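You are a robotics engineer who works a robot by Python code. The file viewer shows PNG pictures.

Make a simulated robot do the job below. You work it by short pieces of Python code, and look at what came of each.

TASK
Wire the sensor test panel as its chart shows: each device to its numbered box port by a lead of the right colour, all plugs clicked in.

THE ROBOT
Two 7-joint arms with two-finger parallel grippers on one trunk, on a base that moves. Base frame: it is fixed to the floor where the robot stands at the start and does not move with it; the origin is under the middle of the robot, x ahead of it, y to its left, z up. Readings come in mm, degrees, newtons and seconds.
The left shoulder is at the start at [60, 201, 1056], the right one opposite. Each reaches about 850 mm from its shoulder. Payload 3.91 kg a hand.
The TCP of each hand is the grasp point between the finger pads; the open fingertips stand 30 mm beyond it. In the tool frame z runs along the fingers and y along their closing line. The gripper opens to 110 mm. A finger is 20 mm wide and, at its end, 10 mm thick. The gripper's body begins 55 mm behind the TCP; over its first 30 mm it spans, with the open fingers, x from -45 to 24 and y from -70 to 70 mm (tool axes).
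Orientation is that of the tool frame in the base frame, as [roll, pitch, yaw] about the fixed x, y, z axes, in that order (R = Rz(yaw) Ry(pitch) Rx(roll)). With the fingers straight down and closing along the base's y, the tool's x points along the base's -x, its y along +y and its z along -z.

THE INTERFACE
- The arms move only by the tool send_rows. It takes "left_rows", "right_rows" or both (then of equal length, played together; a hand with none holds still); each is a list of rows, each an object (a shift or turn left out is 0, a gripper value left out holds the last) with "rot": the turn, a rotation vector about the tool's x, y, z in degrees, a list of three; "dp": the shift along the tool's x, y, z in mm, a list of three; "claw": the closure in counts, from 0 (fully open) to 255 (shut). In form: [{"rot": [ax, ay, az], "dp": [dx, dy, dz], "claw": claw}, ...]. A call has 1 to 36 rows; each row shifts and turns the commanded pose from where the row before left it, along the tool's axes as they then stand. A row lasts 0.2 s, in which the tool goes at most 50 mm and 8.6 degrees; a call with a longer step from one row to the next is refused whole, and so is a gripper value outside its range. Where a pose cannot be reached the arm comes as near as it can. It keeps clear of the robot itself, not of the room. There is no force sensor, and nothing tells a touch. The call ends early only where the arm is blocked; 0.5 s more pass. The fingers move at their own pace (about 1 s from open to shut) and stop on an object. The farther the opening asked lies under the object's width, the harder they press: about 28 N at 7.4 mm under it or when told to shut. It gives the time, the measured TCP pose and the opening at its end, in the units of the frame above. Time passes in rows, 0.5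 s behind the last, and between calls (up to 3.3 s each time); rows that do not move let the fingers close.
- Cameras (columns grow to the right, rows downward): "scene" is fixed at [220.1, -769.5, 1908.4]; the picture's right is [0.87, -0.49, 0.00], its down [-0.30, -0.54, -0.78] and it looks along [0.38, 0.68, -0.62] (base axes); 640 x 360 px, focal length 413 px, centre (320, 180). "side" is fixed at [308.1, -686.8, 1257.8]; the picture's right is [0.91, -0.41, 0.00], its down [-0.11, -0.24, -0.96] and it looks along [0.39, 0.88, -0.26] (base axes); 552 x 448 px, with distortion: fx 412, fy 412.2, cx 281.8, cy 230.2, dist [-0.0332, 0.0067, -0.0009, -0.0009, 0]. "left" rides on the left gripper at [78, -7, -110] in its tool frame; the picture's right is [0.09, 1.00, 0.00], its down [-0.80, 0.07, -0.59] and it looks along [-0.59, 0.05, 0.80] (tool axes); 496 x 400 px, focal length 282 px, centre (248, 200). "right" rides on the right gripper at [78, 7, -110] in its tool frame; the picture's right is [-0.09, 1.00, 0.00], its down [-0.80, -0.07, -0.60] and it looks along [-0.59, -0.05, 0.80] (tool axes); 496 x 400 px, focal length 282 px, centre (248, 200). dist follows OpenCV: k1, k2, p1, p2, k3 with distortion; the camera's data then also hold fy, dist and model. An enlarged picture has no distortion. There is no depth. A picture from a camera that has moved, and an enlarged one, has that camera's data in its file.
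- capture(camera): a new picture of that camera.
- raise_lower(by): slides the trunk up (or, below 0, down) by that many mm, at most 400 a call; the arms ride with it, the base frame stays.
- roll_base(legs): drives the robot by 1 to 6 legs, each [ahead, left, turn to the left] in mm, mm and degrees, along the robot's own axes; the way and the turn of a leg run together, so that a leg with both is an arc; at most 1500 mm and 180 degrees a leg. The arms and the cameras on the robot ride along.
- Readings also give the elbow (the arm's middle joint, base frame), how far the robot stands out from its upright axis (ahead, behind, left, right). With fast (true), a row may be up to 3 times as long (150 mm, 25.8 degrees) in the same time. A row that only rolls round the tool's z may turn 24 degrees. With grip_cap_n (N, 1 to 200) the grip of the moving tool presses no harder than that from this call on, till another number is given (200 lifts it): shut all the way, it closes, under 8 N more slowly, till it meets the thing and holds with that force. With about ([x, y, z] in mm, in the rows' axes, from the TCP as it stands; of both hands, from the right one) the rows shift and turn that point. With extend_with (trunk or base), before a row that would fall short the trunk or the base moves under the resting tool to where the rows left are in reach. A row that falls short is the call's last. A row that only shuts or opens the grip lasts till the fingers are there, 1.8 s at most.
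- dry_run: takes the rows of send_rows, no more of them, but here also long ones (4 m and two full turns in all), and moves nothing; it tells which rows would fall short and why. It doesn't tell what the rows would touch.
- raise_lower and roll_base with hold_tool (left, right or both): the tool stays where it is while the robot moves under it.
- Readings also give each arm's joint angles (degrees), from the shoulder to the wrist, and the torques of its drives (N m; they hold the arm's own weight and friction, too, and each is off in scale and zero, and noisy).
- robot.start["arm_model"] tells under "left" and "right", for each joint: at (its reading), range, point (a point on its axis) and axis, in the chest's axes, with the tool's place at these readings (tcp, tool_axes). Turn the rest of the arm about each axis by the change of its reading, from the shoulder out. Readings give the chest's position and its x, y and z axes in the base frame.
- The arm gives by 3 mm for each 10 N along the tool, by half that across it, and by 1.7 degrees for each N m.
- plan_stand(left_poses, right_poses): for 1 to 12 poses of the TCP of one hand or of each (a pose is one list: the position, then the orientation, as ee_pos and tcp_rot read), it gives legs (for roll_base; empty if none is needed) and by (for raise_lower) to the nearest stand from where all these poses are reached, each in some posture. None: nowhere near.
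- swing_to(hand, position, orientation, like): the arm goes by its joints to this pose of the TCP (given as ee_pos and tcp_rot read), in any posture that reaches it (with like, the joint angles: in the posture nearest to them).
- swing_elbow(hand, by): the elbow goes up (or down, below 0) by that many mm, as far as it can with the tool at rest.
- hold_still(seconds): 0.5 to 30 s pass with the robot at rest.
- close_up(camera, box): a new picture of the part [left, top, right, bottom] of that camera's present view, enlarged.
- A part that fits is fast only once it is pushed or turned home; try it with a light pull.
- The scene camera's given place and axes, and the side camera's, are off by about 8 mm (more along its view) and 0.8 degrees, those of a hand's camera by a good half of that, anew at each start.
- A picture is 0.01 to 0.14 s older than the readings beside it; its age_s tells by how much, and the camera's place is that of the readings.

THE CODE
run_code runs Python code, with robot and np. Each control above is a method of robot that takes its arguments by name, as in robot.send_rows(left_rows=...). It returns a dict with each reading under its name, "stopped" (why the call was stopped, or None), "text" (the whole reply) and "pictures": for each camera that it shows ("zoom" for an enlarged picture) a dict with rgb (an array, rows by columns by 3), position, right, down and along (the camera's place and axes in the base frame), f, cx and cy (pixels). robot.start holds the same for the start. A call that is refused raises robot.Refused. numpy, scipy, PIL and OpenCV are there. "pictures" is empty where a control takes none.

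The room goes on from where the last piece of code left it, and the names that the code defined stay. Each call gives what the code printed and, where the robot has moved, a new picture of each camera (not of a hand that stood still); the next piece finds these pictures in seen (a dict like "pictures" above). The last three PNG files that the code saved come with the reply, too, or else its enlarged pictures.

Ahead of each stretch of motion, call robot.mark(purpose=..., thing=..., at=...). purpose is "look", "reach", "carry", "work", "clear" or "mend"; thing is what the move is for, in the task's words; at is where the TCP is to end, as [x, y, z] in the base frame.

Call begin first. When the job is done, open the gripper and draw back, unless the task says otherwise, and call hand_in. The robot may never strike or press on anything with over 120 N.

Request:
begin()

```text
The code runs in /workdir/runs/start0.
t: 0.0
left_ee_pos: [388.6, 216.8, 1268.8]
left_tcp_rot: [-179.9, -0.1, -180.0]
left_finger_gap: 110.0
left_joint angles: [-21.5, 7.9, -0.2, 70.1, -19.7, 108.5, 16.2]
left_joint torques: [-2.55, -5.84, 2.06, -6.0, 0.05, 0.04, -0.01]
left_elbow: [107.4, 299.5, 1375.1]
right_ee_pos: [299.2, -77.9, 1282.0]
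right_tcp_rot: [-180.0, -0.1, 180.0]
right_finger_gap: 110.3
right_joint angles: [-63.0, 7.7, -17.6, 77.5, -12.3, 109.2, 42.6]
right_joint torques: [-1.88, -3.06, 1.16, -5.76, -0.04, 0.01, 0.01]
right_elbow: [82.3, -276.5, 1386.6]
trunk travel left (down, up): [-500.0, 90.0]
robot x, y, heading: [0.9, -0.6, -0.1]
stands out: [435.0, 287.0, 373.0, 357.0]
chest position: [1.8, 0.5, 1055.5]
chest axes: [[1.0, 0.0, -0.0011], [0.0, 1.0, -0.0003], [0.0011, 0.0003, 1.0]]
at 0 s; pictures: scene, right, left, side
```

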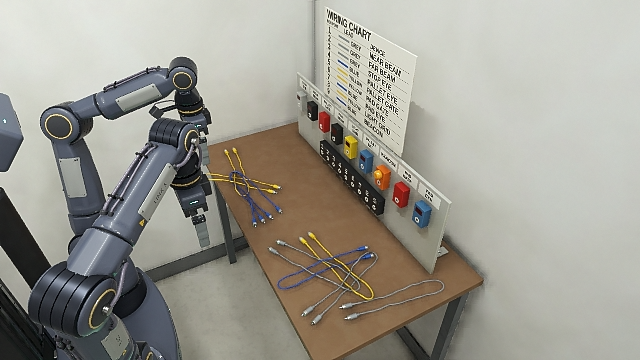

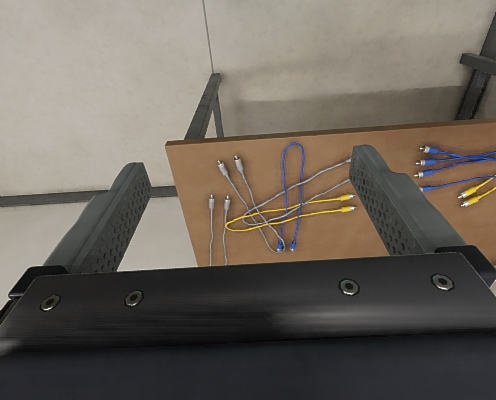

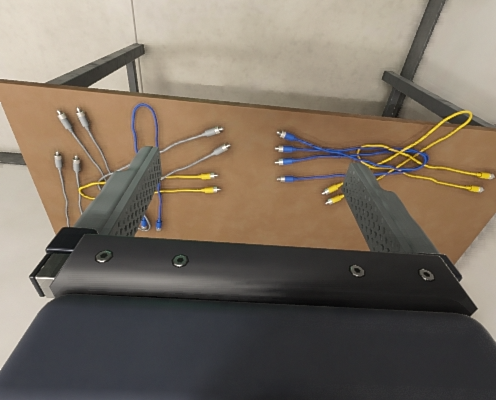

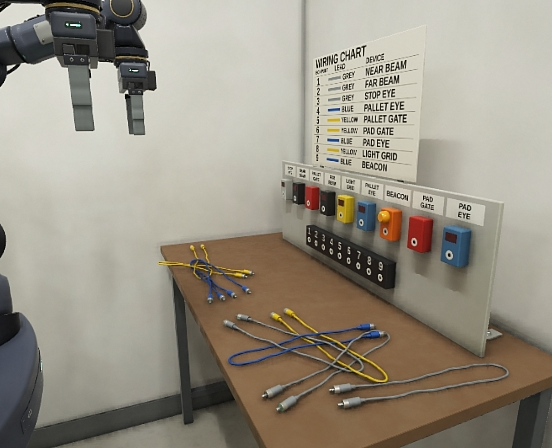

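```python
from PIL import Image
import cv2, json
print(robot.start.keys())
print(robot.start['arm_model'])
for k,p in robot.start['pictures'].items():
    print(k,{a:b for a,b in p.items() if a!='rgb'})
def save(p,name):
    Image.fromarray(p['rgb']).save(name)
r=robot.close_up(camera='side',box=[300,20,440,180]); print(r['text']); z1=r['pictures']['zoom']; save(z1,'z1.png'); print({a:b for a,b in z1.items() if a!='rgb'}, z1['rgb'].shape)
r=robot.close_up(camera='side',box=[275,155,405,300]); z2=r['pictures']['zoom']; save(z2,'z2.png')
r=robot.close_up(camera='side',box=[365,175,505,305]); z3=r['pictures']['zoom']; save(z3,'z3.png')
```

```text
dict_keys(['stopped', 'text', 't', 'left_ee_pos', 'left_tcp_rot', 'left_finger_gap', 'left_joint angles', 'left_joint torques', 'left_elbow', 'right_ee_pos', 'right_tcp_rot', 'right_finger_gap', 'right_joint angles', 'right_joint torques', 'right_elbow', 'trunk travel left (down, up)', 'robot x, y, heading', 'stands out', 'chest position', 'chest axes', 'pictures', 'arm_model'])
{'left': {'at': [-21.53, 7.93, -0.16, 70.11, -19.65, 108.48, 16.15], 'range': [[-129.0, 129.0], [-84.0, 118.0], [-147.0, 147.0], [2.0, 152.0], [-164.0, 164.0], [-115.0, 115.0], [-172.0, 172.0]], 'point': [[59.0, 146.0, -150.9], [58.8, 201.1, 0.3], [71.7, 230.7, 96.5], [101.8, 299.8, 320.8], [192.7, 273.4, 352.5], [385.9, 217.4, 420.0], [386.0, 217.4, 350.0]], 'axis': [[-0.0011, 0.3427, 0.9395], [0.3673, 0.8739, -0.3183], [-0.1272, -0.2918, -0.948], [0.3648, 0.875, -0.3183], [-0.9106, 0.264, -0.3179], [0.2783, 0.9605, 0.0006], [-0.0011, -0.0003, 1.0]], 'slides': [False, False, False, False, False, False, False], 'tcp': [386.2, 217.5, 215.0], 'tool_axes': [[-1.0, 0.0, -0.0011], [0.0, 1.0, 0.0003], [0.0011, 0.0003, -1.0]]}, 'right': {'at': [-63.0, 7.72, -17.6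, 77.5, -12.34, 109.18, 42.62], 'range': [[-129.0, 129.0], [-84.0, 118.0], [-147.0, 147.0], [2.0, 152.0], [-164.0, 164.0], [-115.0, 115.0], [-172.0, 172.0]], 'point': [[59.0, -146.5, -150.9], [58.8, -201.7, 0.2], [64.9, -224.8, 98.8], [79.0, -278.6, 328.7], [148.4, -214.8, 361.7], [295.8, -79.1, 431.6], [295.8, -79.1, 361.6]], 'axis': [[0.0011, 0.3432, -0.9393], [-0.8912, 0.4264, 0.1548], [0.0599, -0.2277, 0.9719], [-0.7135, 0.6712, 0.2012], [0.6946, 0.6394, 0.3297], [-0.6772, 0.7358, -0.0006], [0.0013, 0.0004, -1.0]], 'slides': [False, False, False, False, False, False, False], 'tcp': [296.0, -79.1, 226.6], 'tool_axes': [[-1.0, -0.0001, -0.0013], [-0.0001, 1.0, 0.0004], [0.0013, 0.0004, -1.0]]}}
scene {'position': array([ 220.1, -769.5, 1908.4]), 'right': array([ 0.8721, -0.4893,  0.    ]), 'down': array([-0.3045, -0.5426, -0.7829]), 'along': array([ 0.3831,  0.6827, -0.6222]), 'f': 412.8, 'cx': 320.0, 'cy': 180.0, 'age_s': 0.091}
right {'position': array([ 220.9,  -71.6, 1391.4]), 'right': array([ 8.790e-02,  9.961e-01, -3.000e-04]), 'down': array([ 0.8022, -0.0707,  0.5929]), 'along': array([ 0.5906, -0.0524, -0.8053]), 'f': 281.7, 'cx': 248.0, 'cy': 200.0, 'age_s': 0.037}
left {'position': array([ 310.9,  213.1, 1378.4]), 'right': array([-0.088 ,  0.9961, -0.001 ]), 'down': array([0.8016, 0.0714, 0.5935]), 'along': array([ 0.5912,  0.0515, -0.8049]), 'f': 281.7, 'cx': 248.0, 'cy': 200.0, 'age_s': 0.02}
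side {'position': array([ 308.1, -686.8, 1257.8]), 'right': array([ 0.9133, -0.4074,  0.    ]), 'down': array([-0.1068, -0.2395, -0.965 ]), 'along': array([ 0.3931,  0.8813, -0.2622]), 'f': 412.0, 'cx': 281.8, 'cy': 230.2, 'fy': 412.2, 'dist': array([-0.0332,  0.0067, -0.0009, -0.0009,  0.    ]), 'model': 'radial', 'age_s': 0.08}
2.77 times; it has an f, cx and cy of its own
{'position': array([ 308.1, -686.8, 1257.8]), 'right': array([ 0.9133, -0.4074,  0.    ]), 'down': array([-0.1068, -0.2395, -0.965 ]), 'along': array([ 0.3931,  0.8813, -0.2622]), 'f': 1139.8, 'cx': 28.8, 'cy': 588.0, 'age_s': 0.08} (449, 552, 3)
at 0 s; pictures: z1.png, z2.png, z3.png
```

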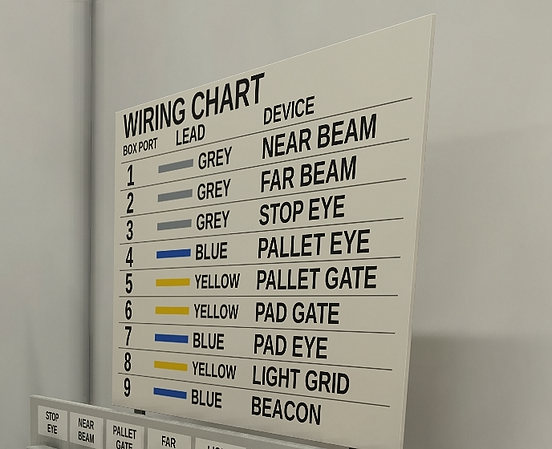

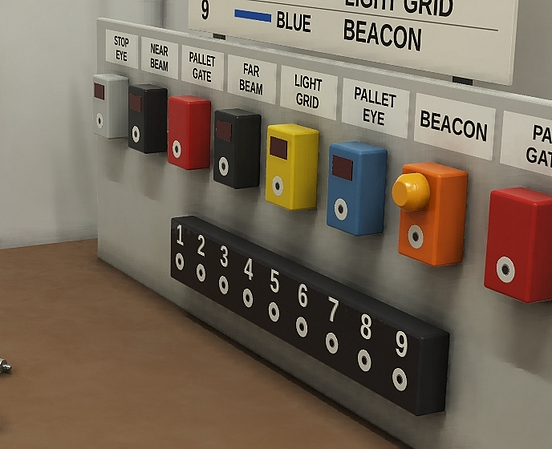

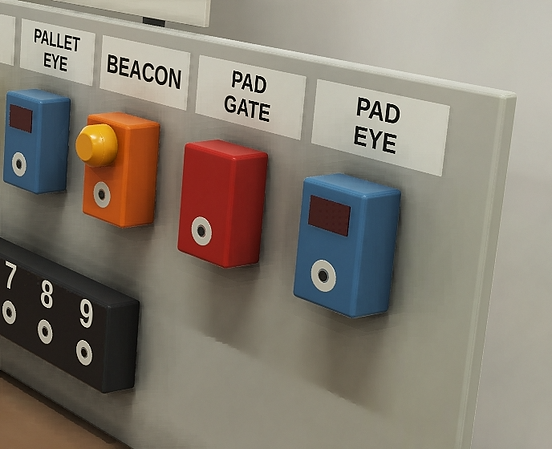

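```python
r=robot.close_up(camera='side',box=[210,290,410,430]); z4=r['pictures']['zoom']; save(z4,'z4.png')
r=robot.close_up(camera='side',box=[150,225,270,315]); z5=r['pictures']['zoom']; save(z5,'z5.png')
r=robot.close_up(camera='scene',box=[260,220,460,335]); z6=r['pictures']['zoom']; save(z6,'z6.png')
```

```text
at 0 s; pictures: z4.png, z5.png, z6.png
```

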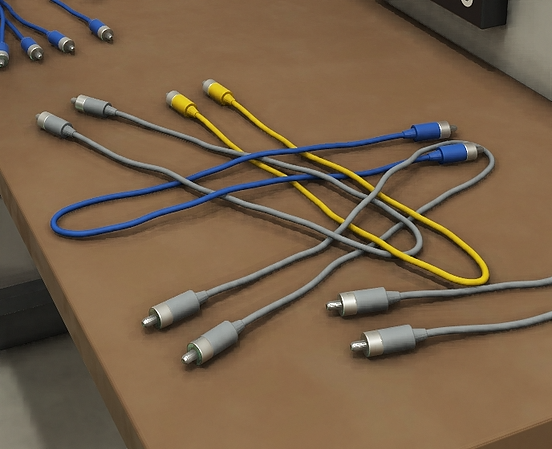

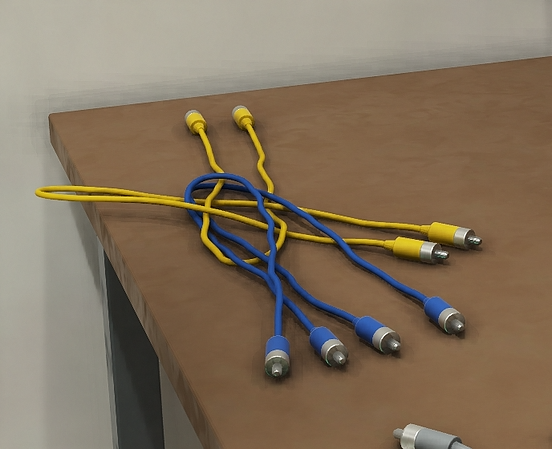

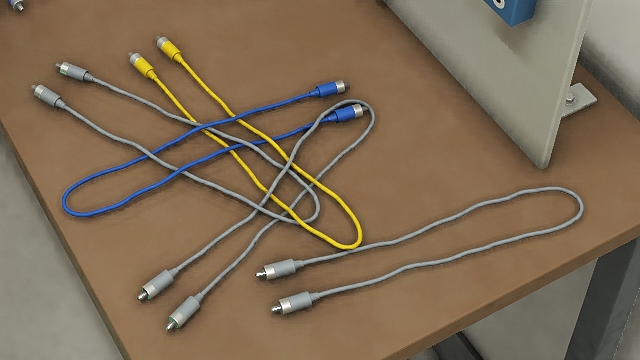

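```python
r=robot.close_up(camera='scene',box=[180,135,340,235]); z7=r['pictures']['zoom']; save(z7,'z7.png')
r=robot.close_up(camera='left',box=[265,90,496,230]); z8=r['pictures']['zoom']; save(z8,'z8.png')
r=robot.close_up(camera='right',box=[195,130,375,275]); z9=r['pictures']['zoom']; save(z9,'z9.png')
```

```text
at 0 s; pictures: z7.png, z8.png, z9.png
```

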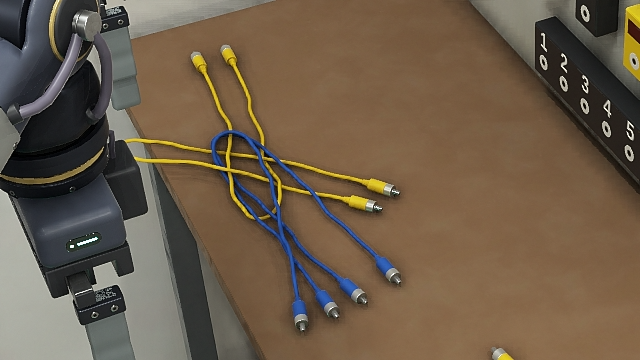

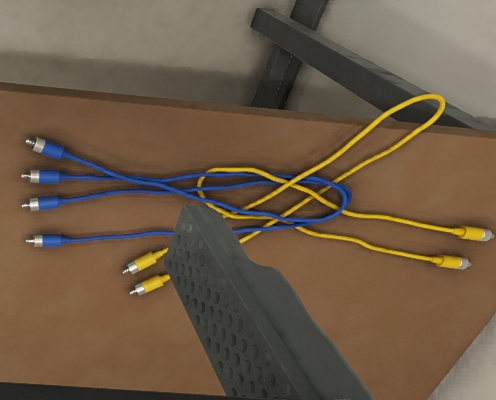

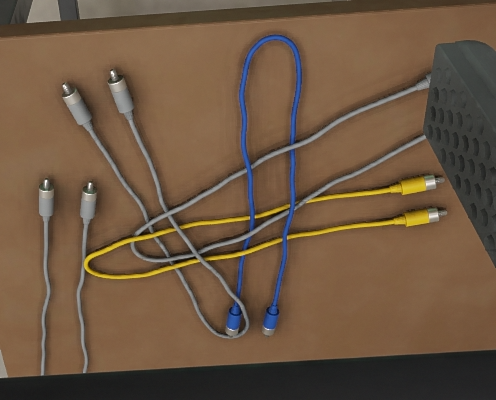

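```python
from scipy.spatial.transform import Rotation as Rot
def ray(p,u,v):
    d=p['along']+p['right']*(u-p['cx'])/p['f']+p['down']*(v-p['cy'])/p['f']
    return np.array(p['position'],float), d/np.linalg.norm(d)
def proj(p,X):
    X=np.asarray(X,float)-p['position']
    z=X@p['along']
    return np.stack([p['cx']+p['f']*(X@p['right'])/z, p['cy']+p['f']*(X@p['down'])/z],-1)
def tri(obs):
    A=np.zeros((3,3));b=np.zeros(3)
    rs=[ray(*o) for o in obs]
    for o,d in rs:
        M=np.eye(3)-np.outer(d,d);A+=M;b+=M@o
    X=np.linalg.solve(A,b)
    return X,[float(np.linalg.norm(np.cross(X-o,d))) for o,d in rs]
def onz(p,u,v,z):
    o,d=ray(p,u,v); return o+d*(z-o[2])/d[2]
def zoom(cam,box,name=None):
    p=robot.close_up(camera=cam,box=[int(b) for b in box])['pictures']['zoom']
    if name: save(p,name)
    return p
s1=zoom('scene',[285,65,385,170],'s1.png')
s2=zoom('scene',[310,130,400,220],'s2.png')
s3=zoom('scene',[350,140,460,240],'s3.png')
print(s1['rgb'].shape)
```

```text
(360, 640, 3)
at 0 s; pictures: s1.png, s2.png, s3.png
```

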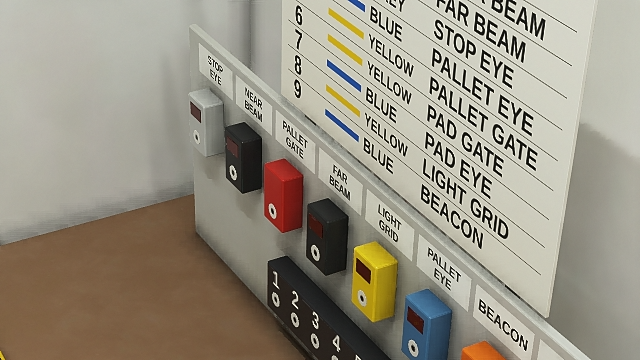

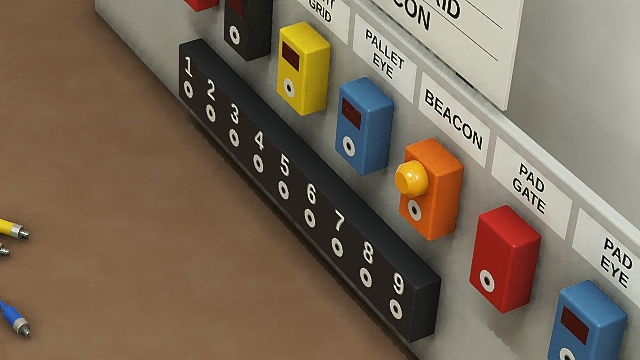

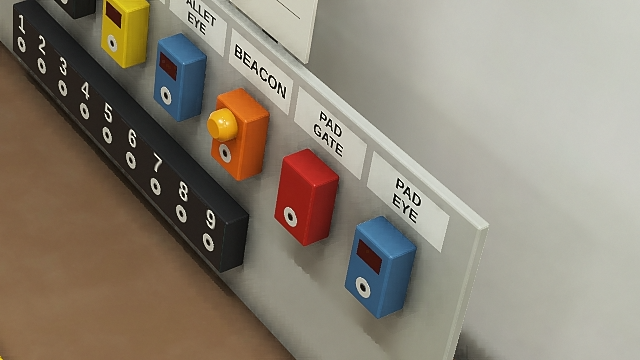

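```python
np.set_printoptions(precision=1,suppress=True,linewidth=150)
side_dev={'A':(z2,98.5,122),'B':(z2,136.5,134.5),'C':(z2,177,149.5),'D':(z2,224,166.5),'E':(z2,278,186),'F':(z2,341.5,209.5),'G':(z2,415.5,237),'H':(z2,505.5,270),'I':(z3,323,275.5)}
sc_dev={'A':(s1,196.5,137),'B':(s1,233.5,173),'C':(s1,272.5,211.5),'D':(s1,315.5,253),'E':(s1,362,298),'F':(s2,348.5,146),'G':(s2,414.5,210),'H':(s2,487,280),'I':(s3,362.5,287)}
side_port=[(179.5,261),(201,272.5),(224,284.5),(248,297.5),(274,311.5),(302,326.5),(332,343),(364.5,360.5),(400,379)]
sc_port=[(189,90),(211,113.5),(234.5,138),(258.5,163.5),(283.5,190),(309.5,218),(337,247),(365.5,277.5),(395.5,309.5)]
for k in side_dev: print(k,*tri([side_dev[k],sc_dev[k]]))
for i in range(9): print(i+1,*tri([(z2,*side_port[i]),(s2,*sc_port[i])]))
# plug tips
tips={'g1a':[(z4,330,308),(z6,258,275),(z9,90,184)],'g1b':[(z4,352,347),(z6,273,310),(z9,47,181)],
'g2a':[(z4,143,323),(z6,139,298),(z9,113,69)],'g2b':[(z4,184,362),(z6,169,328),(z9,66,84)],
'y1a':[(z6,130,54),(z9,443,180)],'y1b':[(z6,158,38),(z9,446,212)],
'b2a':[(z5,277,372),(z7,303,331),(z8,25,141)],'b2b':[(z5,342,360),(z7,336,317),(z8,22,177)],'b2c':[(z5,397,347),(z7,367,303),(z8,22,206)],'b2d':[(z5,463,329),(z7,399,285),(z8,25,241)],
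'y2a':[(z5,448,256),(z7,383,209),(z8,123,273)],'y2b':[(z5,482,243),(z7,400,194),(z8,130,294)]}
for k,o in tips.items(): print(k,*tri(o))
```

```text
A [994.8 828.5 958.2] [5.6489646447431054, 5.648964644743432]
B [990.3 707.2 962.6] [4.143217322504971, 4.1432173225050635]
C [985.6 591.6 965.4] [3.543234944988873, 3.543234944989211]
D [981.9 477.1 968.2] [2.965005963993837, 2.9650059639941913]
E [978.2 364.  971. ] [2.286611247897383, 2.2866112478973784]
F [974.4 250.8 973.4] [1.4631865703363827, 1.4631865703365883]
G [970.3 138.4 976. ] [1.3440298863578024, 1.3440298863577984]
H [967.1  27.5 978.3] [0.6136224820785254, 0.6136224820785877]
I [961.6 -84.7 982.1] [0.016979193660534662, 0.01697919366038726]
1 [986.4 582.2 833.6] [3.491187752392125, 3.491187752391821]
2 [985.2 528.7 834.4] [2.8180511452185306, 2.818051145218601]
3 [983.7 474.2 836. ] [2.443211076409524, 2.4432110764096318]
4 [982.  420.5 837.2] [2.142607545047325, 2.1426075450472157]
5 [980.5 367.1 838.2] [1.7043188060222574, 1.70431880602242]
6 [978.4 312.7 839.7] [1.203237488359064, 1.2032374883593528]
7 [977.1 259.5 840.5] [0.9716700649430763, 0.9716700649429115]
8 [975.  205.4 842.1] [0.6023795618164469, 0.6023795618164796]
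9 [972.3 150.4 844.5] [0.23693900481460917, 0.23693900481443214]
g1a [ 636.9 -156.   806.5] [6.897378675216897, 10.82881828604098, 4.909651240098178]
g1b [ 628.9 -195.5  807.8] [6.292925949264714, 9.725042138276711, 4.3150140066501175]
g2a [ 522.7 -121.3  806. ] [6.306119380900211, 11.052601648604615, 5.59936697547117]
g2b [ 532.9 -163.1  805.3] [6.555537943224529, 10.686621510224326, 4.975338019769767]
y1a [656.5 164.6 820.1] [7.009910054260654, 7.009910054260743]
y1b [698.5 175.1 815. ] [7.4148018765538595, 7.414801876553807]
b2a [545.6 300.8 800.5] [10.785382607722223, 11.910197896619753, 5.921380280481336]
b2b [584.7 303.7 799.9] [11.127408460110779, 11.884230273419007, 6.411245315097871]
b2c [620.6 308.7 798.9] [10.933746609360655, 11.684134302343749, 5.679670398513948]
b2d [664.3 318.5 798.3] [10.288724889143289, 11.034091814054895, 5.829825457163724]
y2a [700.2 441.8 796.2] [11.934533850555129, 13.461033211045232, 6.7056270893207275]
y2b [730.2 458.1 795. ] [11.836355914134142, 13.187411604523644, 6.907621030523937]
at 0 s; pictures: none, as the robot has not moved
```

```python
h1=zoom('side',[20,0,190,140],'h1.png')
h2=zoom('scene',[120,140,280,255],'h2.png')
h3=zoom('side',[250,365,370,425],'h3.png')
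```

```text
at 0 s; pictures: h1.png, h2.png, h3.png
```

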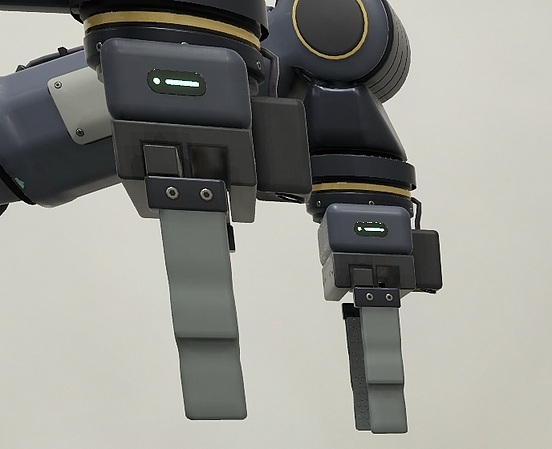

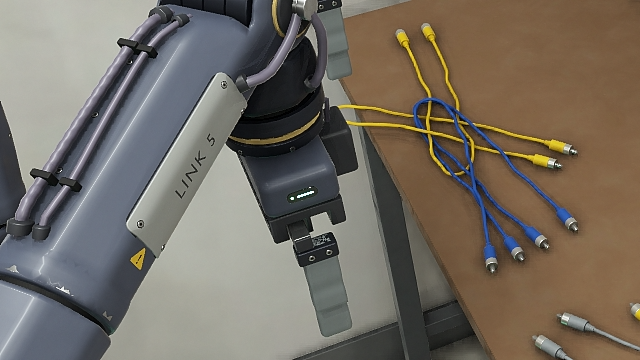

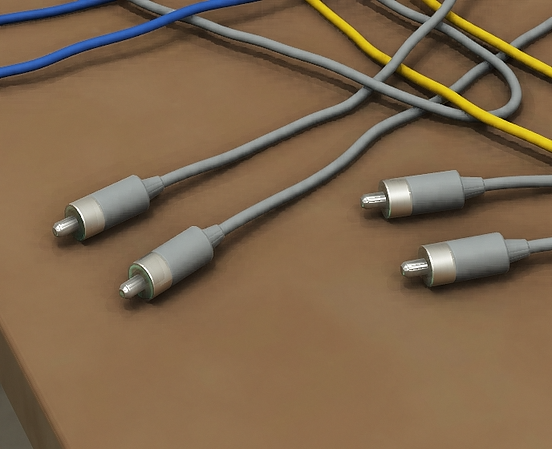

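```python
import scipy.ndimage as ndi
from scipy.optimize import least_squares
SZ={'side':(552,448),'scene':(640,360),'left':(496,400),'right':(496,400)}
def zoom_at(cam,u,v,k=6,name=None):
    W,H=SZ[cam]; w=W/k;h=H/k
    l=min(max(u-w/2,0),W-w); t=min(max(v-h/2,0),H-h)
    return zoom(cam,[round(l),round(t),round(l+w),round(t+h)],name)
def conv(p,u,v,q):
    o,d=ray(p,u,v); return proj(q,o+d*1000)
def ring_center(p,u,v,R,dbg=None):
    im=p['rgb'].astype(float)
    g=im.min(2)
    u0,v0=int(round(u)),int(round(v))
    l,t=max(u0-R,0),max(v0-R,0)
    sub=g[t:v0+R+1,l:u0+R+1]
    hi=np.percentile(sub,95); lo=np.percentile(sub,35)
    th=(hi+lo)/2
    m=sub>th
    lab,n=ndi.label(m)
    best=None
    for i in range(1,n+1):
        f=ndi.binary_fill_holes(lab==i)
        if f[v0-t,u0-l] : best=f
    if best is None: return None
    yy,xx=np.nonzero(best)
    return xx.mean()+l,yy.mean()+t,xx.max()-xx.min()+1,yy.max()-yy.min()+1
P0=robot.start['pictures']
rings={}
tiles=[]
for cam,dev,port,pp in (('side',side_dev,side_port,z2),('scene',sc_dev,sc_port,s2)):
    items=list(dev.items())+[(i+1,(pp,*port[i])) for i in range(9)]
    for k,(p,u,v) in items:
        uv=conv(p,u,v,P0[cam])
        z=zoom_at(cam,*uv)
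        w=conv(p,u,v,z)
        c=ring_center(z,*w,26)
        print(cam,k,w,None if c is None else np.round(c,1))
        rings[cam,k]=(z,c,w)
        a=np.pad(z['rgb'],((40,40),(40,40),(0,0)))[int(w[1]):int(w[1])+80,int(w[0]):int(w[0])+80].copy()
        a=cv2.resize(a,None,fx=2,fy=2)
        if c: cv2.circle(a,(int((c[0]-int(w[0])+40.5)*2),int((c[1]-int(w[1])+40.5)*2)),2,(255,0,0),-1)
        tiles.append(a)
Image.fromarray(np.vstack([np.hstack(tiles[i*9:i*9+9]) for i in range(4)])).save('t.png')
```

```text
side A [274.7 223.6] [276.3 220.5  12.   30. ]
side B [276.4 223.9] [274.6 223.   14.   31. ]
side C [276.8 223.2] [275.9 222.   16.   33. ]
side D [278.1 226.1] [276.8 225.3  18.   36. ]
side E [274.7 225. ] [273.7 224.7  21.   39. ]
side F [271.5 225.5] [269.6 224.7  24.   42. ]
side G [270.  224.7] [270.  223.7  29.   45. ]
side H [269.  222.1] [268.7 221.   35.   49. ]
side I [269.  223.4] [269.3 223.5  43.   53. ]
side 1 [275.7 223.5] [275.8 224.1  16.   33. ]
side 2 [275.6 224.8] [274.9 225.2  17.   34. ]
side 3 [278.2 223.8] [277.  224.5  17.   36. ]
side 4 [276.4 222.2] [275.6 222.7  19.   36. ]
side 5 [272.7 225.1] [271.8 225.5  20.   38. ]
side 6 [273.  224.1] [271.9 224.4  21.   39. ]
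side 7 [276.8 223. ] [275.8 223.   23.   41. ]
side 8 [273.5 223.7] [272.7 223.7  25.   42. ]
side 9 [275.6 223.3] [274.4 223.9  28.   44. ]
scene A [320.  179.8] [319.8 179.7  12.   25. ]
scene B [321.7 182.8] [320.5 182.   12.   25. ]
scene C [321.  178.1] [320.5 177.1  14.   27. ]
scene D [321.3 178.7] [320.5 178.2  14.   27. ]
scene E [318.6 179.6] [318.3 179.7  16.   29. ]
scene F [320.9 177.1] [320.9 177.   17.   30. ]
scene G [320.9 177.1] [320.3 177.   20.   31. ]
scene H [321.6 180.1] [321.2 180.9  22.   33. ]
scene I [318.9 178.4] [319.2 178.8  24.   35. ]
scene 1 [318.6 177.1] [317.1 175.7  13.   26. ]
scene 2 [321.6 182.3] [320.8 181.3  13.   26. ]
scene 3 [320.9 177.1] [319.6 176.3  14.   26. ]
scene 4 [320.9 179.3] [320.  178.8  15.   27. ]
scene 5 [319.4 177.1] [318.9 177.   15.   27. ]
scene 6 [319.4 177.1] [319.3 176.8  16.   28. ]
scene 7 [318.6 178.6] [318.5 178.4  16.   28. ]
scene 8 [319.4 182.4] [319.3 181.8  17.   29. ]
scene 9 [319.4 182.3] [319.2 181.5  18.   30. ]
at 0 s; pictures: t.png
```

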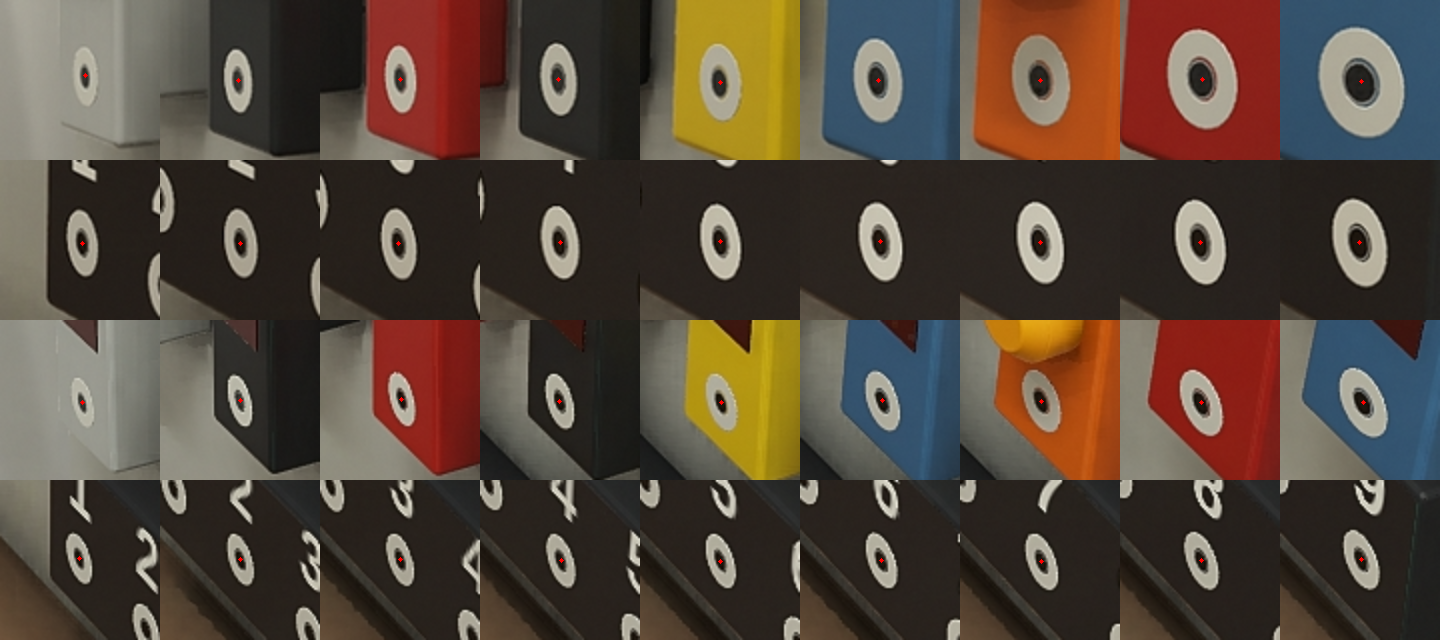

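```python
L1=zoom('left',[40,95,140,176],'L1.png')
L2=zoom('left',[160,115,260,196],'L2.png')
L3=zoom('left',[265,115,365,215],'L3.png')
```

```text
at 0 s; pictures: L1.png, L2.png, L3.png
```

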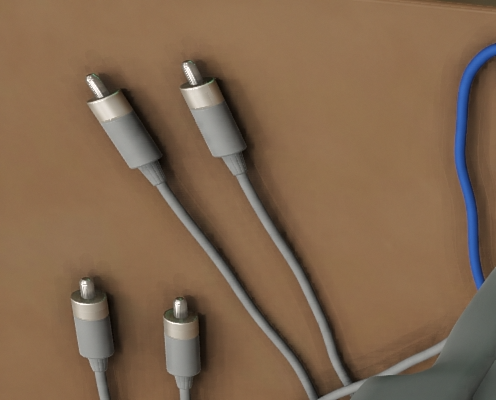

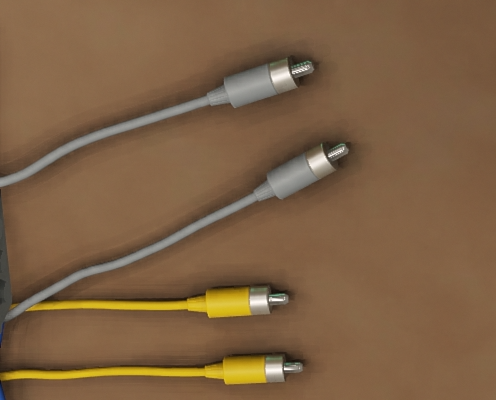

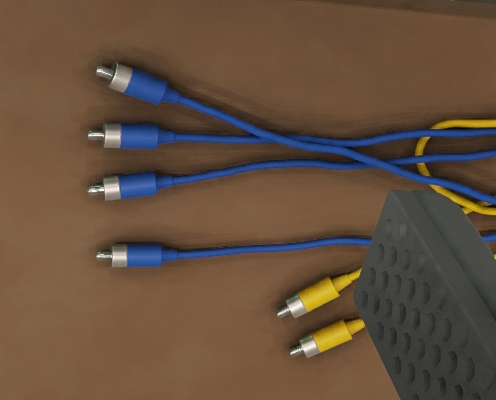

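```python
R1=zoom('right',[160,135,260,216],'R1.png')
R2=zoom('right',[396,135,496,216],'R2.png')
R3=zoom('right',[270,180,370,261],'R3.png')
```

```text
at 0 s; pictures: R1.png, R2.png, R3.png
```

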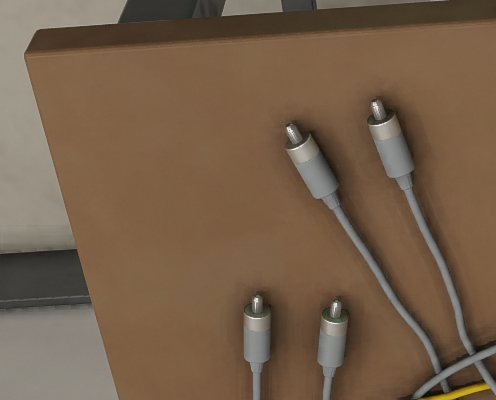

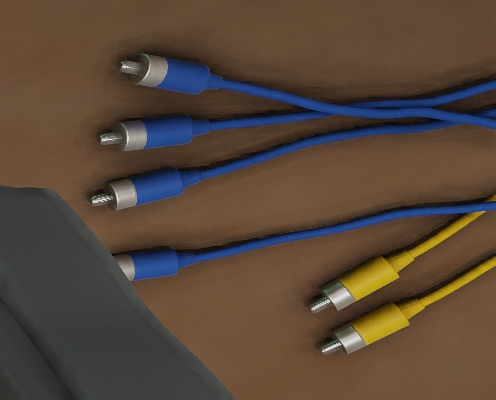

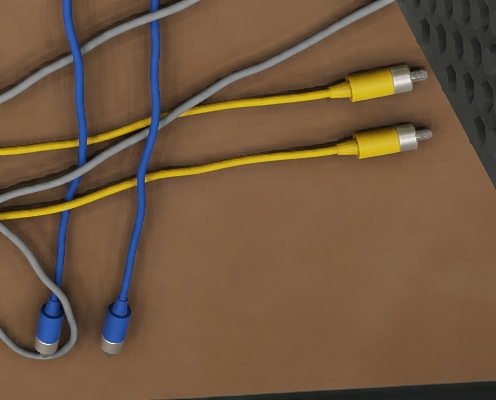

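```python
C1=zoom('scene',[280,285,387,345],'C1.png')
C2=zoom('scene',[262,215,369,275],'C2.png')
C3=zoom('scene',[200,172,307,232],'C3.png')
```

```text
at 0 s; pictures: C1.png, C2.png, C3.png
```

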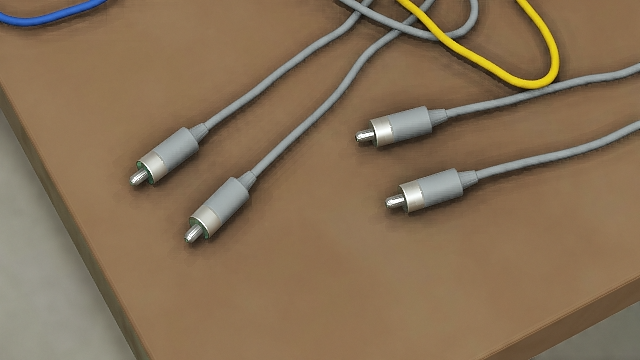

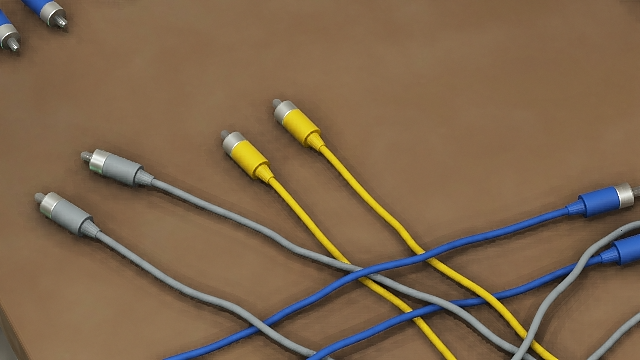

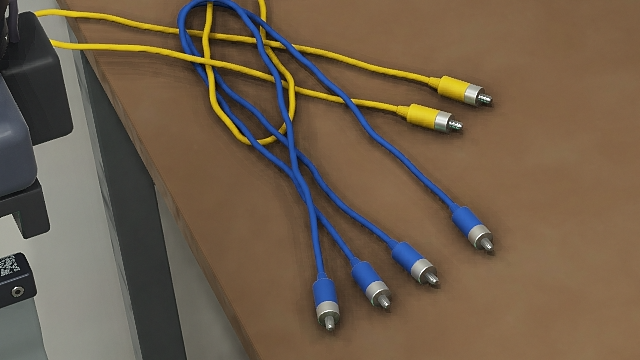

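```python
D1=zoom('side',[180,238,272,313],'D1.png')
D2=zoom('side',[212,280,304,355],'D2.png')
D3=zoom('side',[320,300,412,375],'D3.png')
```

```text
at 0 s; pictures: D1.png, D2.png, D3.png
```

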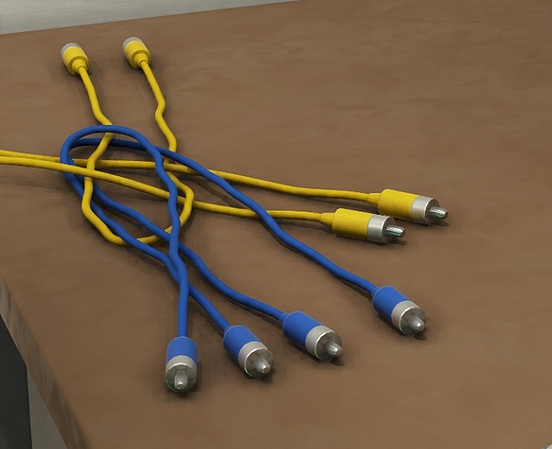

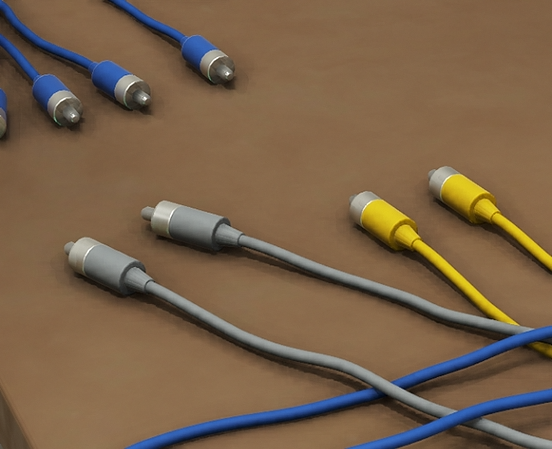

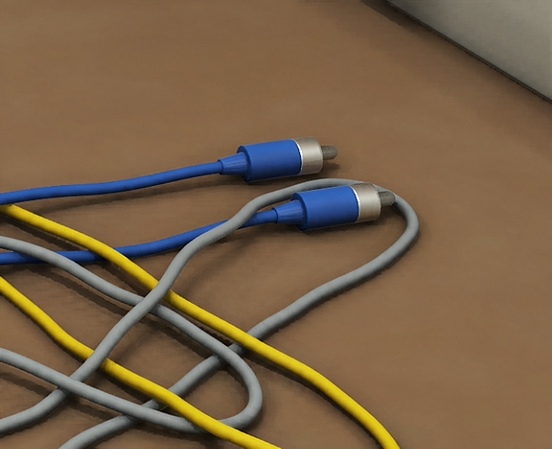

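```python
OB=[]  # (cam, pic, name, u, v)
def add(cam,p,d):
    for k,uv in d.items(): OB.append((cam,p,k,uv[0],uv[1]))
add('left',L1,{'g2b.t':(91,77),'g2b.e':(160,183),'g2a.t':(187,64),'g2a.e':(240,173),'g1b.t':(86,281),'g1b.e':(100,370),'g1a.t':(180,300),'g1a.e':(184,388)})
add('left',L2,{'g3a.t':(312,66),'g3a.e':(208,99),'g3b.t':(346,148),'g3b.e':(256,195),'y1a.t':(287,298),'y1a.e':(188,304),'y1b.t':(301,367),'y1b.e':(205,371)})
add('left',L3,{'b2a.t':(98,70),'b2a.e':(179,99),'b2b.t':(89,135),'b2b.e':(175,137),'b2c.t':(88,190),'b2c.e':(173,180),'b2d.t':(98,256),'b2d.e':(177,255),'y2a.t':(279,314),'y2a.e':(353,277),'y2b.t':(291,353),'y2b.e':(364,323)})
add('right',R1,{'g2b.t':(290,127),'g2b.e':(336,207),'g2a.t':(376,102),'g2a.e':(407,188),'g1b.t':(258,297),'g1b.e':(257,372),'g1a.t':(337,301),'g1a.e':(329,376)})
add('right',R2,{'b2a.t':(122,66),'b2a.e':(222,83),'b2b.t':(101,139),'b2b.e':(210,126),'b2c.t':(92,201),'b2c.e':(200,175),'b2d.e':(196,258),'y2a.t':(312,308),'y2a.e':(412,255),'y2b.t':(322,349),'y2b.e':(422,303)})
add('right',R3,{'y1a.t':(426,75),'y1a.e':(330,92),'y1b.t':(430,134),'y1b.e':(338,149),'b1a.e':(123,299),'b1b.e':(56,297)})
add('scene',C1,{'g2a.t':(133,181),'g2a.e':(206,126),'g2b.t':(188,238),'g2b.e':(253,174),'g1a.t':(357,137),'g1a.e':(446,114),'g1b.t':(387,203),'g1b.e':(476,176)})
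add('scene',C2,{'g3a.t':(38,196),'g3a.e':(98,234),'g3b.t':(83,156),'g3b.e':(152,181),'y1a.t':(225,133),'y1a.e':(270,179),'y1b.t':(276,102),'y1b.e':(322,148),'b1a.e':(567,211),'b1b.e':(600,258)})
add('scene',C3,{'b2a.t':(330,326),'b2a.e':(322,274),'b2b.t':(386,305),'b2b.e':(353,260),'b2c.t':(435,282),'b2c.e':(390,242),'b2d.t':(490,249),'b2d.e':(453,205),'y2a.t':(461,127),'y2a.e':(398,109),'y2b.t':(490,101),'y2b.e':(430,80)})
add('side',D1,{'b2a.t':(180,383),'b2b.t':(264,368),'b2c.t':(335,351),'b2d.t':(419,326),'y2a.t':(403,233),'y2a.e':(322,218),'y2b.t':(446,214),'y2b.e':(369,198)})
add('side',D2,{'g3a.t':(68,247),'g3a.e':(148,286),'g3b.t':(144,213),'g3b.e':(240,239),'y1a.e':(415,243),'y1b.e':(496,217)})
add('side',D3,{'b1a.t':(336,152),'b1a.e':(220,167),'b1b.t':(394,198),'b1b.e':(276,214)})
add('side',h3,{'g2a.t':(56,230),'g2a.e':(160,182),'g2b.t':(123,292),'g2b.e':(220,231),'g1a.t':(363,202),'g1a.e':(483,184),'g1b.t':(403,269),'g1b.e':(527,247)})
def RM(rpy): return Rot.from_euler('xyz',rpy,degrees=True).as_matrix()
S0=robot.start
def toolpt(st,h,v): return np.array(st[h+'_ee_pos'])+RM(st[h+'_tcp_rot'])@np.array(v,float)
KN=[('side',h1,toolpt(S0,'right',[10,-65,30]),186,418),('side',h1,toolpt(S0,'right',[-10,-65,30]),247,419),
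('side',h1,toolpt(S0,'left',[10,-65,30]),373,433),('side',h1,toolpt(S0,'left',[-10,-65,30]),408,433),('side',h1,toolpt(S0,'left',[10,55,30]),357,430),
('scene',h2,toolpt(S0,'right',[10,-65,30]),322,337),('scene',h2,toolpt(S0,'right',[-10,-65,30]),353,326),
('scene',h2,toolpt(S0,'left',[10,-65,30]),333,80),('scene',h2,toolpt(S0,'left',[-10,-65,30]),353,74)]
for c,p,X,u,v in KN: print(c,proj(p,X),(u,v))
CAMS=['scene','side','left','right']
def corr(p,c):
    # c: rotvec(deg) and shift(mm) in the camera's own axes
    M=np.stack([p['right'],p['down'],p['along']],1)
    U,_,Vt=np.linalg.svd(M); M=U@Vt
    M2=M@Rot.from_rotvec(np.radians(c[:3])).as_matrix()
    q=dict(p); q['position']=np.array(p['position'])+M@c[3:6]; q['right'],q['down'],q['along']=M2.T
    return q
names=sorted({o[2] for o in OB}); plugs=sorted({n[:3] for n in names})
DEV='ABCDEFGHI'
def sockpos(s,k):
    x0,y0,yaw,pd,zd,dx,dy,pp,zp=s
    t=np.array([np.sin(np.radians(yaw)),-np.cos(np.radians(yaw)),0]) # left to right
    n=np.array([np.cos(np.radians(yaw)),np.sin(np.radians(yaw)),0])
    if isinstance(k,str): return np.array([x0,y0,zd])+t*pd*(DEV.index(k)-4)
    return np.array([x0,y0,zp])+n*dx+t*(dy+pp*(k-5))
def unpack(x):
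    cs={c:x[6*i:6*i+6] for i,c in enumerate(CAMS)}
    s=x[24:33]; zp=x[33]; Lp=x[34]
    pl={n:x[35+3*i:38+3*i] for i,n in enumerate(plugs)}
    return cs,s,zp,Lp,pl
def ppt(pl,n,zp,Lp):
    a=pl[n[:3]]; X=np.array([a[0],a[1],zp])
    return X if n[-1]=='t' else X-Lp*np.array([np.cos(np.radians(a[2])),np.sin(np.radians(a[2])),0])
def res(x,verb=False):
    cs,s,zp,Lp,pl=unpack(x); r=[]
    for c in CAMS:
        sg=(0.5,5) if c in('scene','side') else (0.3,2.5)
        r+=list(cs[c][:3]/sg[0])+list(cs[c][3:5]/sg[1])+[cs[c][5]/sg[1]/1.6]
    for c,p,n,u,v in OB:
        e=proj(corr(p,cs[c]),ppt(pl,n,zp,Lp))-(u+.5,v+.5); r+=list(e/2)
        if verb and np.abs(e).max()>3: print(c,n,e)
    for (c,k),(p,cc,w) in rings.items():
        e=proj(corr(p,cs[c]),sockpos(s,k))-np.array(cc[:2])-.5; r+=list(e/0.5)
        if verb and np.abs(e).max()>.7: print(c,k,e)
    for c,p,X,u,v in KN:
        e=proj(corr(p,cs[c]),X)-(u+.5,v+.5); r+=list(e/2.5)
        if verb: print(c,'kn',e)
    return np.array(r)
x0=[0]*24+[978,364,0,112,970,0,0,53,838,805,54]
for n in plugs:
    o=[o for o in OB if o[2]==n+'.t'][0]; T=onz(o[1],o[3],o[4],805)
    o=[o for o in OB if o[2]==n+'.e' and o[0]==o[0]][0]; E=onz(o[1],o[3],o[4],805)
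    x0+=[T[0],T[1],np.degrees(np.arctan2(*(T-E)[1::-1]))]
sol=least_squares(res,np.array(x0,float),loss='soft_l1')
cs,SP,ZP,LP,PL=unpack(sol.x); res(sol.x,True)
np.set_printoptions(precision=2)
print(cs,SP,ZP,LP); 
for k in PL: print(k,PL[k])
cov=np.linalg.inv(sol.jac.T@sol.jac); print(np.sqrt(np.diag(cov))[:35])
```

```text
side [186.3 398. ] (186, 418)
side [245.8 397.9] (247, 419)
side [373.3 414.4] (373, 433)
side [408.2 414.1] (408, 433)
side [357.4 410.7] (357, 430)
scene [326.7 354.2] (322, 337)
scene [355.8 343.1] (353, 326)
scene [330.6  97.2] (333, 80)
scene [353.3  90.3] (353, 74)
right b1b.e [-0.6  3.2]
side kn [ 1.1 -0.4]
side kn [-1.2 -1.9]
side kn [-0.2  1. ]
side kn [-0.7  0.6]
side kn [0.3 0.9]
scene kn [2.5 0.3]
scene kn [0.7 0.6]
scene kn [-2.4  1.5]
scene kn [0.4 0.9]
{'scene': array([-0.37, -0.16, -0.36,  2.5 ,  3.79,  1.8 ]), 'side': array([ 0.83, -0.09,  0.34,  2.77,  2.56, -4.19]), 'left': array([ 0.28, -0.28,  0.05, -3.54, -0.84, -8.72]), 'right': array([-0.23,  0.  , -0.09,  0.93, -0.78,  3.72])} [ 940.9   307.57   -0.58  104.4  1000.7    -0.17    0.16   49.7   876.46] 809.5287246545953 48.31714976794747
b1a [853.92   3.46 -10.32]
b1b [851.48 -35.18  -9.93]
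b2a [ 539.56  290.65 -105.21]
b2b [577.46 291.08 -86.8 ]
b2c [612.05 295.73 -77.67]
b2d [655.69 307.42 -84.75]
g1a [ 634.48 -157.89  167.73]
g1b [ 627.89 -197.62  170.13]
g2a [ 522.31 -125.14 -167.92]
g2b [ 531.58 -166.71 -161.03]
g3a [540.41 172.45 112.87]
g3b [577.05 189.19 124.36]
y1a [658.8  164.75  98.29]
y1b [698.07 172.43  97.77]
y2a [688.55 425.33 -51.32]
y2b [717.37 440.38 -55.47]
[0.1  0.13 0.14 2.9  1.9  5.1  0.06 0.13 0.13 2.15 1.   3.14 0.21 0.21 0.12 3.13 2.22 1.66 0.19 0.17 0.12 2.02 2.08 1.74 3.61 3.56 0.14 0.62 2.15
 0.45 0.49 0.3  2.7  2.76 0.36]
at 0 s; pictures: none, as the robot has not moved
```

```python
F={}
F['la']=zoom('left',[100,130,183,197]);F['lb']=zoom('left',[330,145,413,212])
F['ra']=zoom('right',[85,145,168,212]);F['rb']=zoom('right',[335,130,418,197])
def draw(p,pts,col=(255,0,0),im=None,r=2):
    im=p['rgb'].copy() if im is None else im
    for X in pts:
        u,v=proj(p,X); cv2.circle(im,(int(round(u-.5)),int(round(v-.5))),r,col,-1)
    return im
ims=[]
for k,p in F.items():
    h='left' if k[0]=='l' else 'right'; s=-1 if k[1]=='a' else 1
    pts=[toolpt(S0,h,[x,s*y,30]) for x in(-10,10) for y in (55,65)]
    print(k,[proj(p,X) for X in pts])
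    im=draw(p,pts); im=draw(corr(p,cs[h]),pts,(0,255,0),im)
    ims.append(im)
Image.fromarray(np.vstack([np.hstack(ims[:2]),np.hstack(ims[2:])])).save('t.png')
```

```text
la [array([272.23, 249.05]), array([166.14, 241.14]), array([243.56,  55.72]), array([128.94,  46.5 ])]
lb [array([ 21.79, 243.22]), array([119.99, 250.54]), array([79.8 , 63.51]), array([185.27,  71.99])]
ra [array([439.01, 252.81]), array([341.05, 260.11]), array([379.41,  74.08]), array([274.23,  82.53])]
rb [array([ 65.88, 258.81]), array([171.61, 250.92]), array([92.35, 66.62]), array([206.56,  57.43])]
at 0 s; pictures: t.png
```

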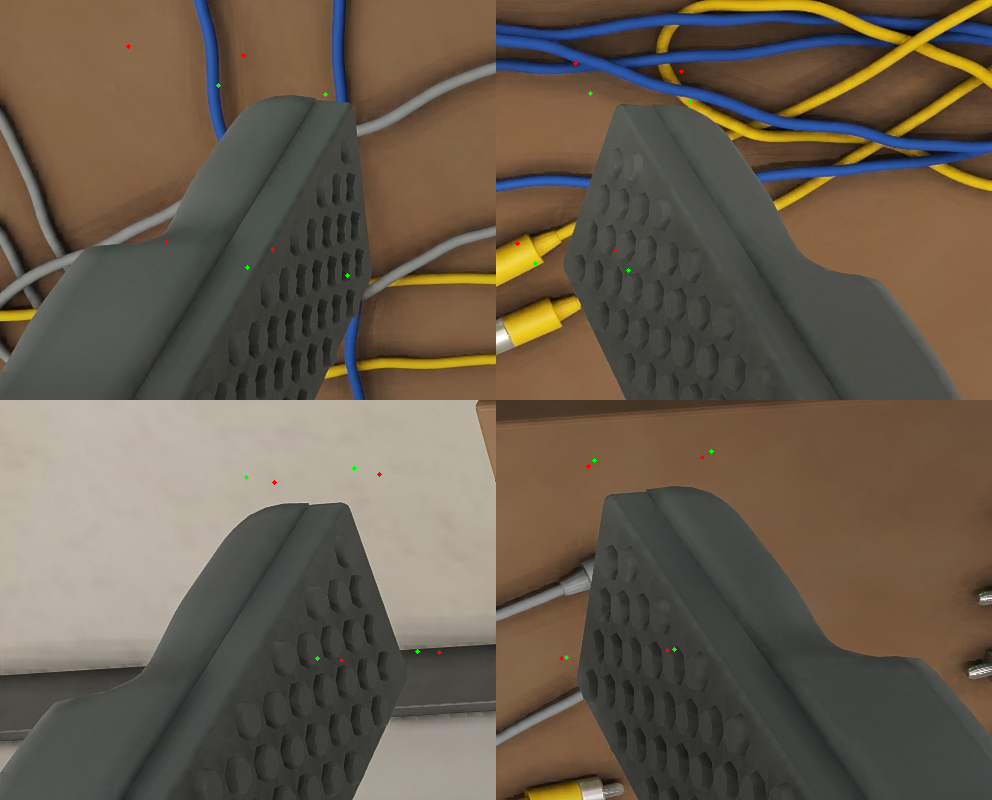

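```python
FO=[('left',F['la'],1,-1,350,101),('left',F['la'],-1,-1,371,275),('left',F['lb'],1,1,121,103),('left',F['lb'],-1,1,67,265),
('right',F['ra'],1,-1,346,102),('right',F['ra'],-1,-1,406,260),('right',F['rb'],1,1,110,94),('right',F['rb'],-1,1,81,275)]
def res2(x,verb=False):
    r=list(res(x[:-3],verb)); w,zt,g=x[-3:]
    cs=unpack(x[:-3])[0]
    for h,p,sx,sy,u,v in FO:
        e=proj(corr(p,cs[h]),toolpt(S0,h,[sx*w,sy*g,zt]))-(u+.5,v+.5); r+=list(e/3)
        if verb: print(h,e)
    r+=[(w-9.5)/1,(zt-30)/1,(g-55)/0.4]
    return np.array(r)
sol2=least_squares(res2,np.r_[sol.x,9.5,30,55],loss='soft_l1')
cs,SP,ZP,LP,PL=unpack(sol2.x[:-3]); res2(sol2.x,True)
print(cs,SP,ZP,LP,sol2.x[-3:]); 
for k in PL: print(k,PL[k])
cov=np.linalg.inv(sol2.jac.T@sol2.jac); print(np.sqrt(np.diag(cov))[:35])
for h in ('left','right'):
    R=RM(S0[h+'_tcp_rot']); p=P0[h]
    print(h,R.T@(p['position']-np.array(S0[h+'_ee_pos'])),R.T@p['along'], S0[h+'_ee_pos'],S0[h+'_tcp_rot'])
```

```text
side kn [ 0.4  -0.69]
side kn [-1.6  -2.14]
side kn [0.21 0.93]
side kn [-0.18  0.49]
side kn [0.65 0.75]
scene kn [2.29 0.81]
scene kn [0.67 1.  ]
scene kn [-2.42  0.91]
scene kn [0.48 0.23]
left [0.42 3.17]
left [-2.04 -1.94]
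left [0.37 1.36]
left [ 0.6  -2.76]
right [ 0.8  -2.69]
right [0.79 9.86]
right [-1.19 -2.01]
right [0.01 0.75]
{'scene': array([-0.37, -0.16, -0.4 ,  1.36,  4.09,  6.02]), 'side': array([ 0.84, -0.1 ,  0.31,  1.93,  1.91, -1.56]), 'left': array([ 0.29, -0.11,  0.04, -6.67, -1.  , -8.68]), 'right': array([-0.48,  0.07, -0.11,  0.66, -3.63,  5.38])} [ 938.21  306.26   -0.55  103.93 1001.95   -0.1     0.16   49.47  878.24] 811.4117011012681 48.098225935615126 [ 9.32 29.45 55.14]
b1a [852.06   3.72 -10.27]
b1b [849.6  -34.8   -9.89]
b2a [ 538.64  289.04 -105.15]
b2b [576.4  289.52 -86.75]
b2c [610.87 294.23 -77.62]
b2d [654.35 306.   -84.72]
g1a [ 633.51 -157.15  167.8 ]
g1b [ 626.97 -196.68  170.19]
g2a [ 521.75 -124.68 -167.88]
g2b [ 531.01 -166.   -161.  ]
g3a [539.58 171.39 112.92]
g3b [576.04 188.09 124.45]
y1a [657.52 163.93  98.31]
y1b [696.65 171.65  97.79]
y2a [687.07 423.49 -51.19]
y2b [715.78 438.6  -55.41]
[0.09 0.11 0.12 2.39 1.81 4.01 0.06 0.1  0.12 1.71 0.88 2.52 0.15 0.13 0.09 0.47 0.81 1.12 0.14 0.08 0.09 0.29 0.79 1.08 2.77 2.03 0.12 0.42 1.69
 0.41 0.47 0.2  2.02 1.95 0.29]
left [  77.89   -3.89 -109.46] [-0.59  0.05  0.8 ] [388.6, 216.8, 1268.8] [-179.9, -0.1, -180.0]
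right [  78.49    6.3  -109.26] [-0.59 -0.05  0.8 ] [299.2, -77.9, 1282.0] [-180.0, -0.1, 180.0]
at 0 s; pictures: none, as the robot has not moved
```

```python
def cz(cam,box,name=None):
    return corr(zoom(cam,box,name),cs[cam])
T1=cz('scene',[0,180,320,360],'T1.png')
T2=cz('side',[0,224,276,448],'T2.png')
ZT=ZP-7.5
sc=corr(P0['scene'],cs['scene']); lf=corr(P0['left'],cs['left']); rt=corr(P0['right'],cs['right'])
print('near right corner',onz(corr(R1,cs['right']),25,54,ZT))
print('near left corner',onz(corr(z5,cs['side']),49,113,ZT))
print('far right',onz(sc,484,279,ZT),'panel right foot',onz(corr(z6,cs['scene']),543,167,ZT))
print('edge',onz(lf,0,83,ZT),onz(lf,496,133,ZT))
for k in list(DEV)+list(range(1,10)): print(k,sockpos(SP,k))
print(robot.plan_stand(right_poses=[[900,405,905,180,-30,180],[630,-157,835,180,-30,-12]]))
```

```text
near right corner [ 487.18 -282.27  803.91]
near left corner [499.67 903.69 803.91]
far right [1106.19 -286.71  803.91] panel right foot [ 970.01 -185.74  803.91]
edge [ 487.53 -267.96  803.91] [501.24 762.16 803.91]
A [ 942.18  721.94 1001.95]
B [ 941.19  618.02 1001.95]
C [ 940.19  514.1  1001.95]
D [ 939.2   410.18 1001.95]
E [ 938.21  306.26 1001.95]
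F [ 937.22  202.33 1001.95]
G [ 936.22   98.41 1001.95]
H [ 935.23   -5.51 1001.95]
I [ 934.24 -109.43 1001.95]
1 [939.99 503.97 878.24]
2 [939.52 454.5  878.24]
3 [939.05 405.03 878.24]
4 [938.58 355.57 878.24]
5 [938.1  306.1  878.24]
6 [937.63 256.63 878.24]
7 [937.16 207.17 878.24]
8 [936.69 157.7  878.24]
9 [936.21 108.24 878.24]
{'stopped': None, 'text': 'legs: [[450.0, 450.0, 0.0], [0.0, 0.0, 15.0]]\nby: -200.0', 'legs': [[450.0, 450.0, 0.0], [0.0, 0.0, 15.0]], 'by': -200.0, 'pictures': {}}
at 0 s; pictures: scene, side, T1.png, T2.png
```

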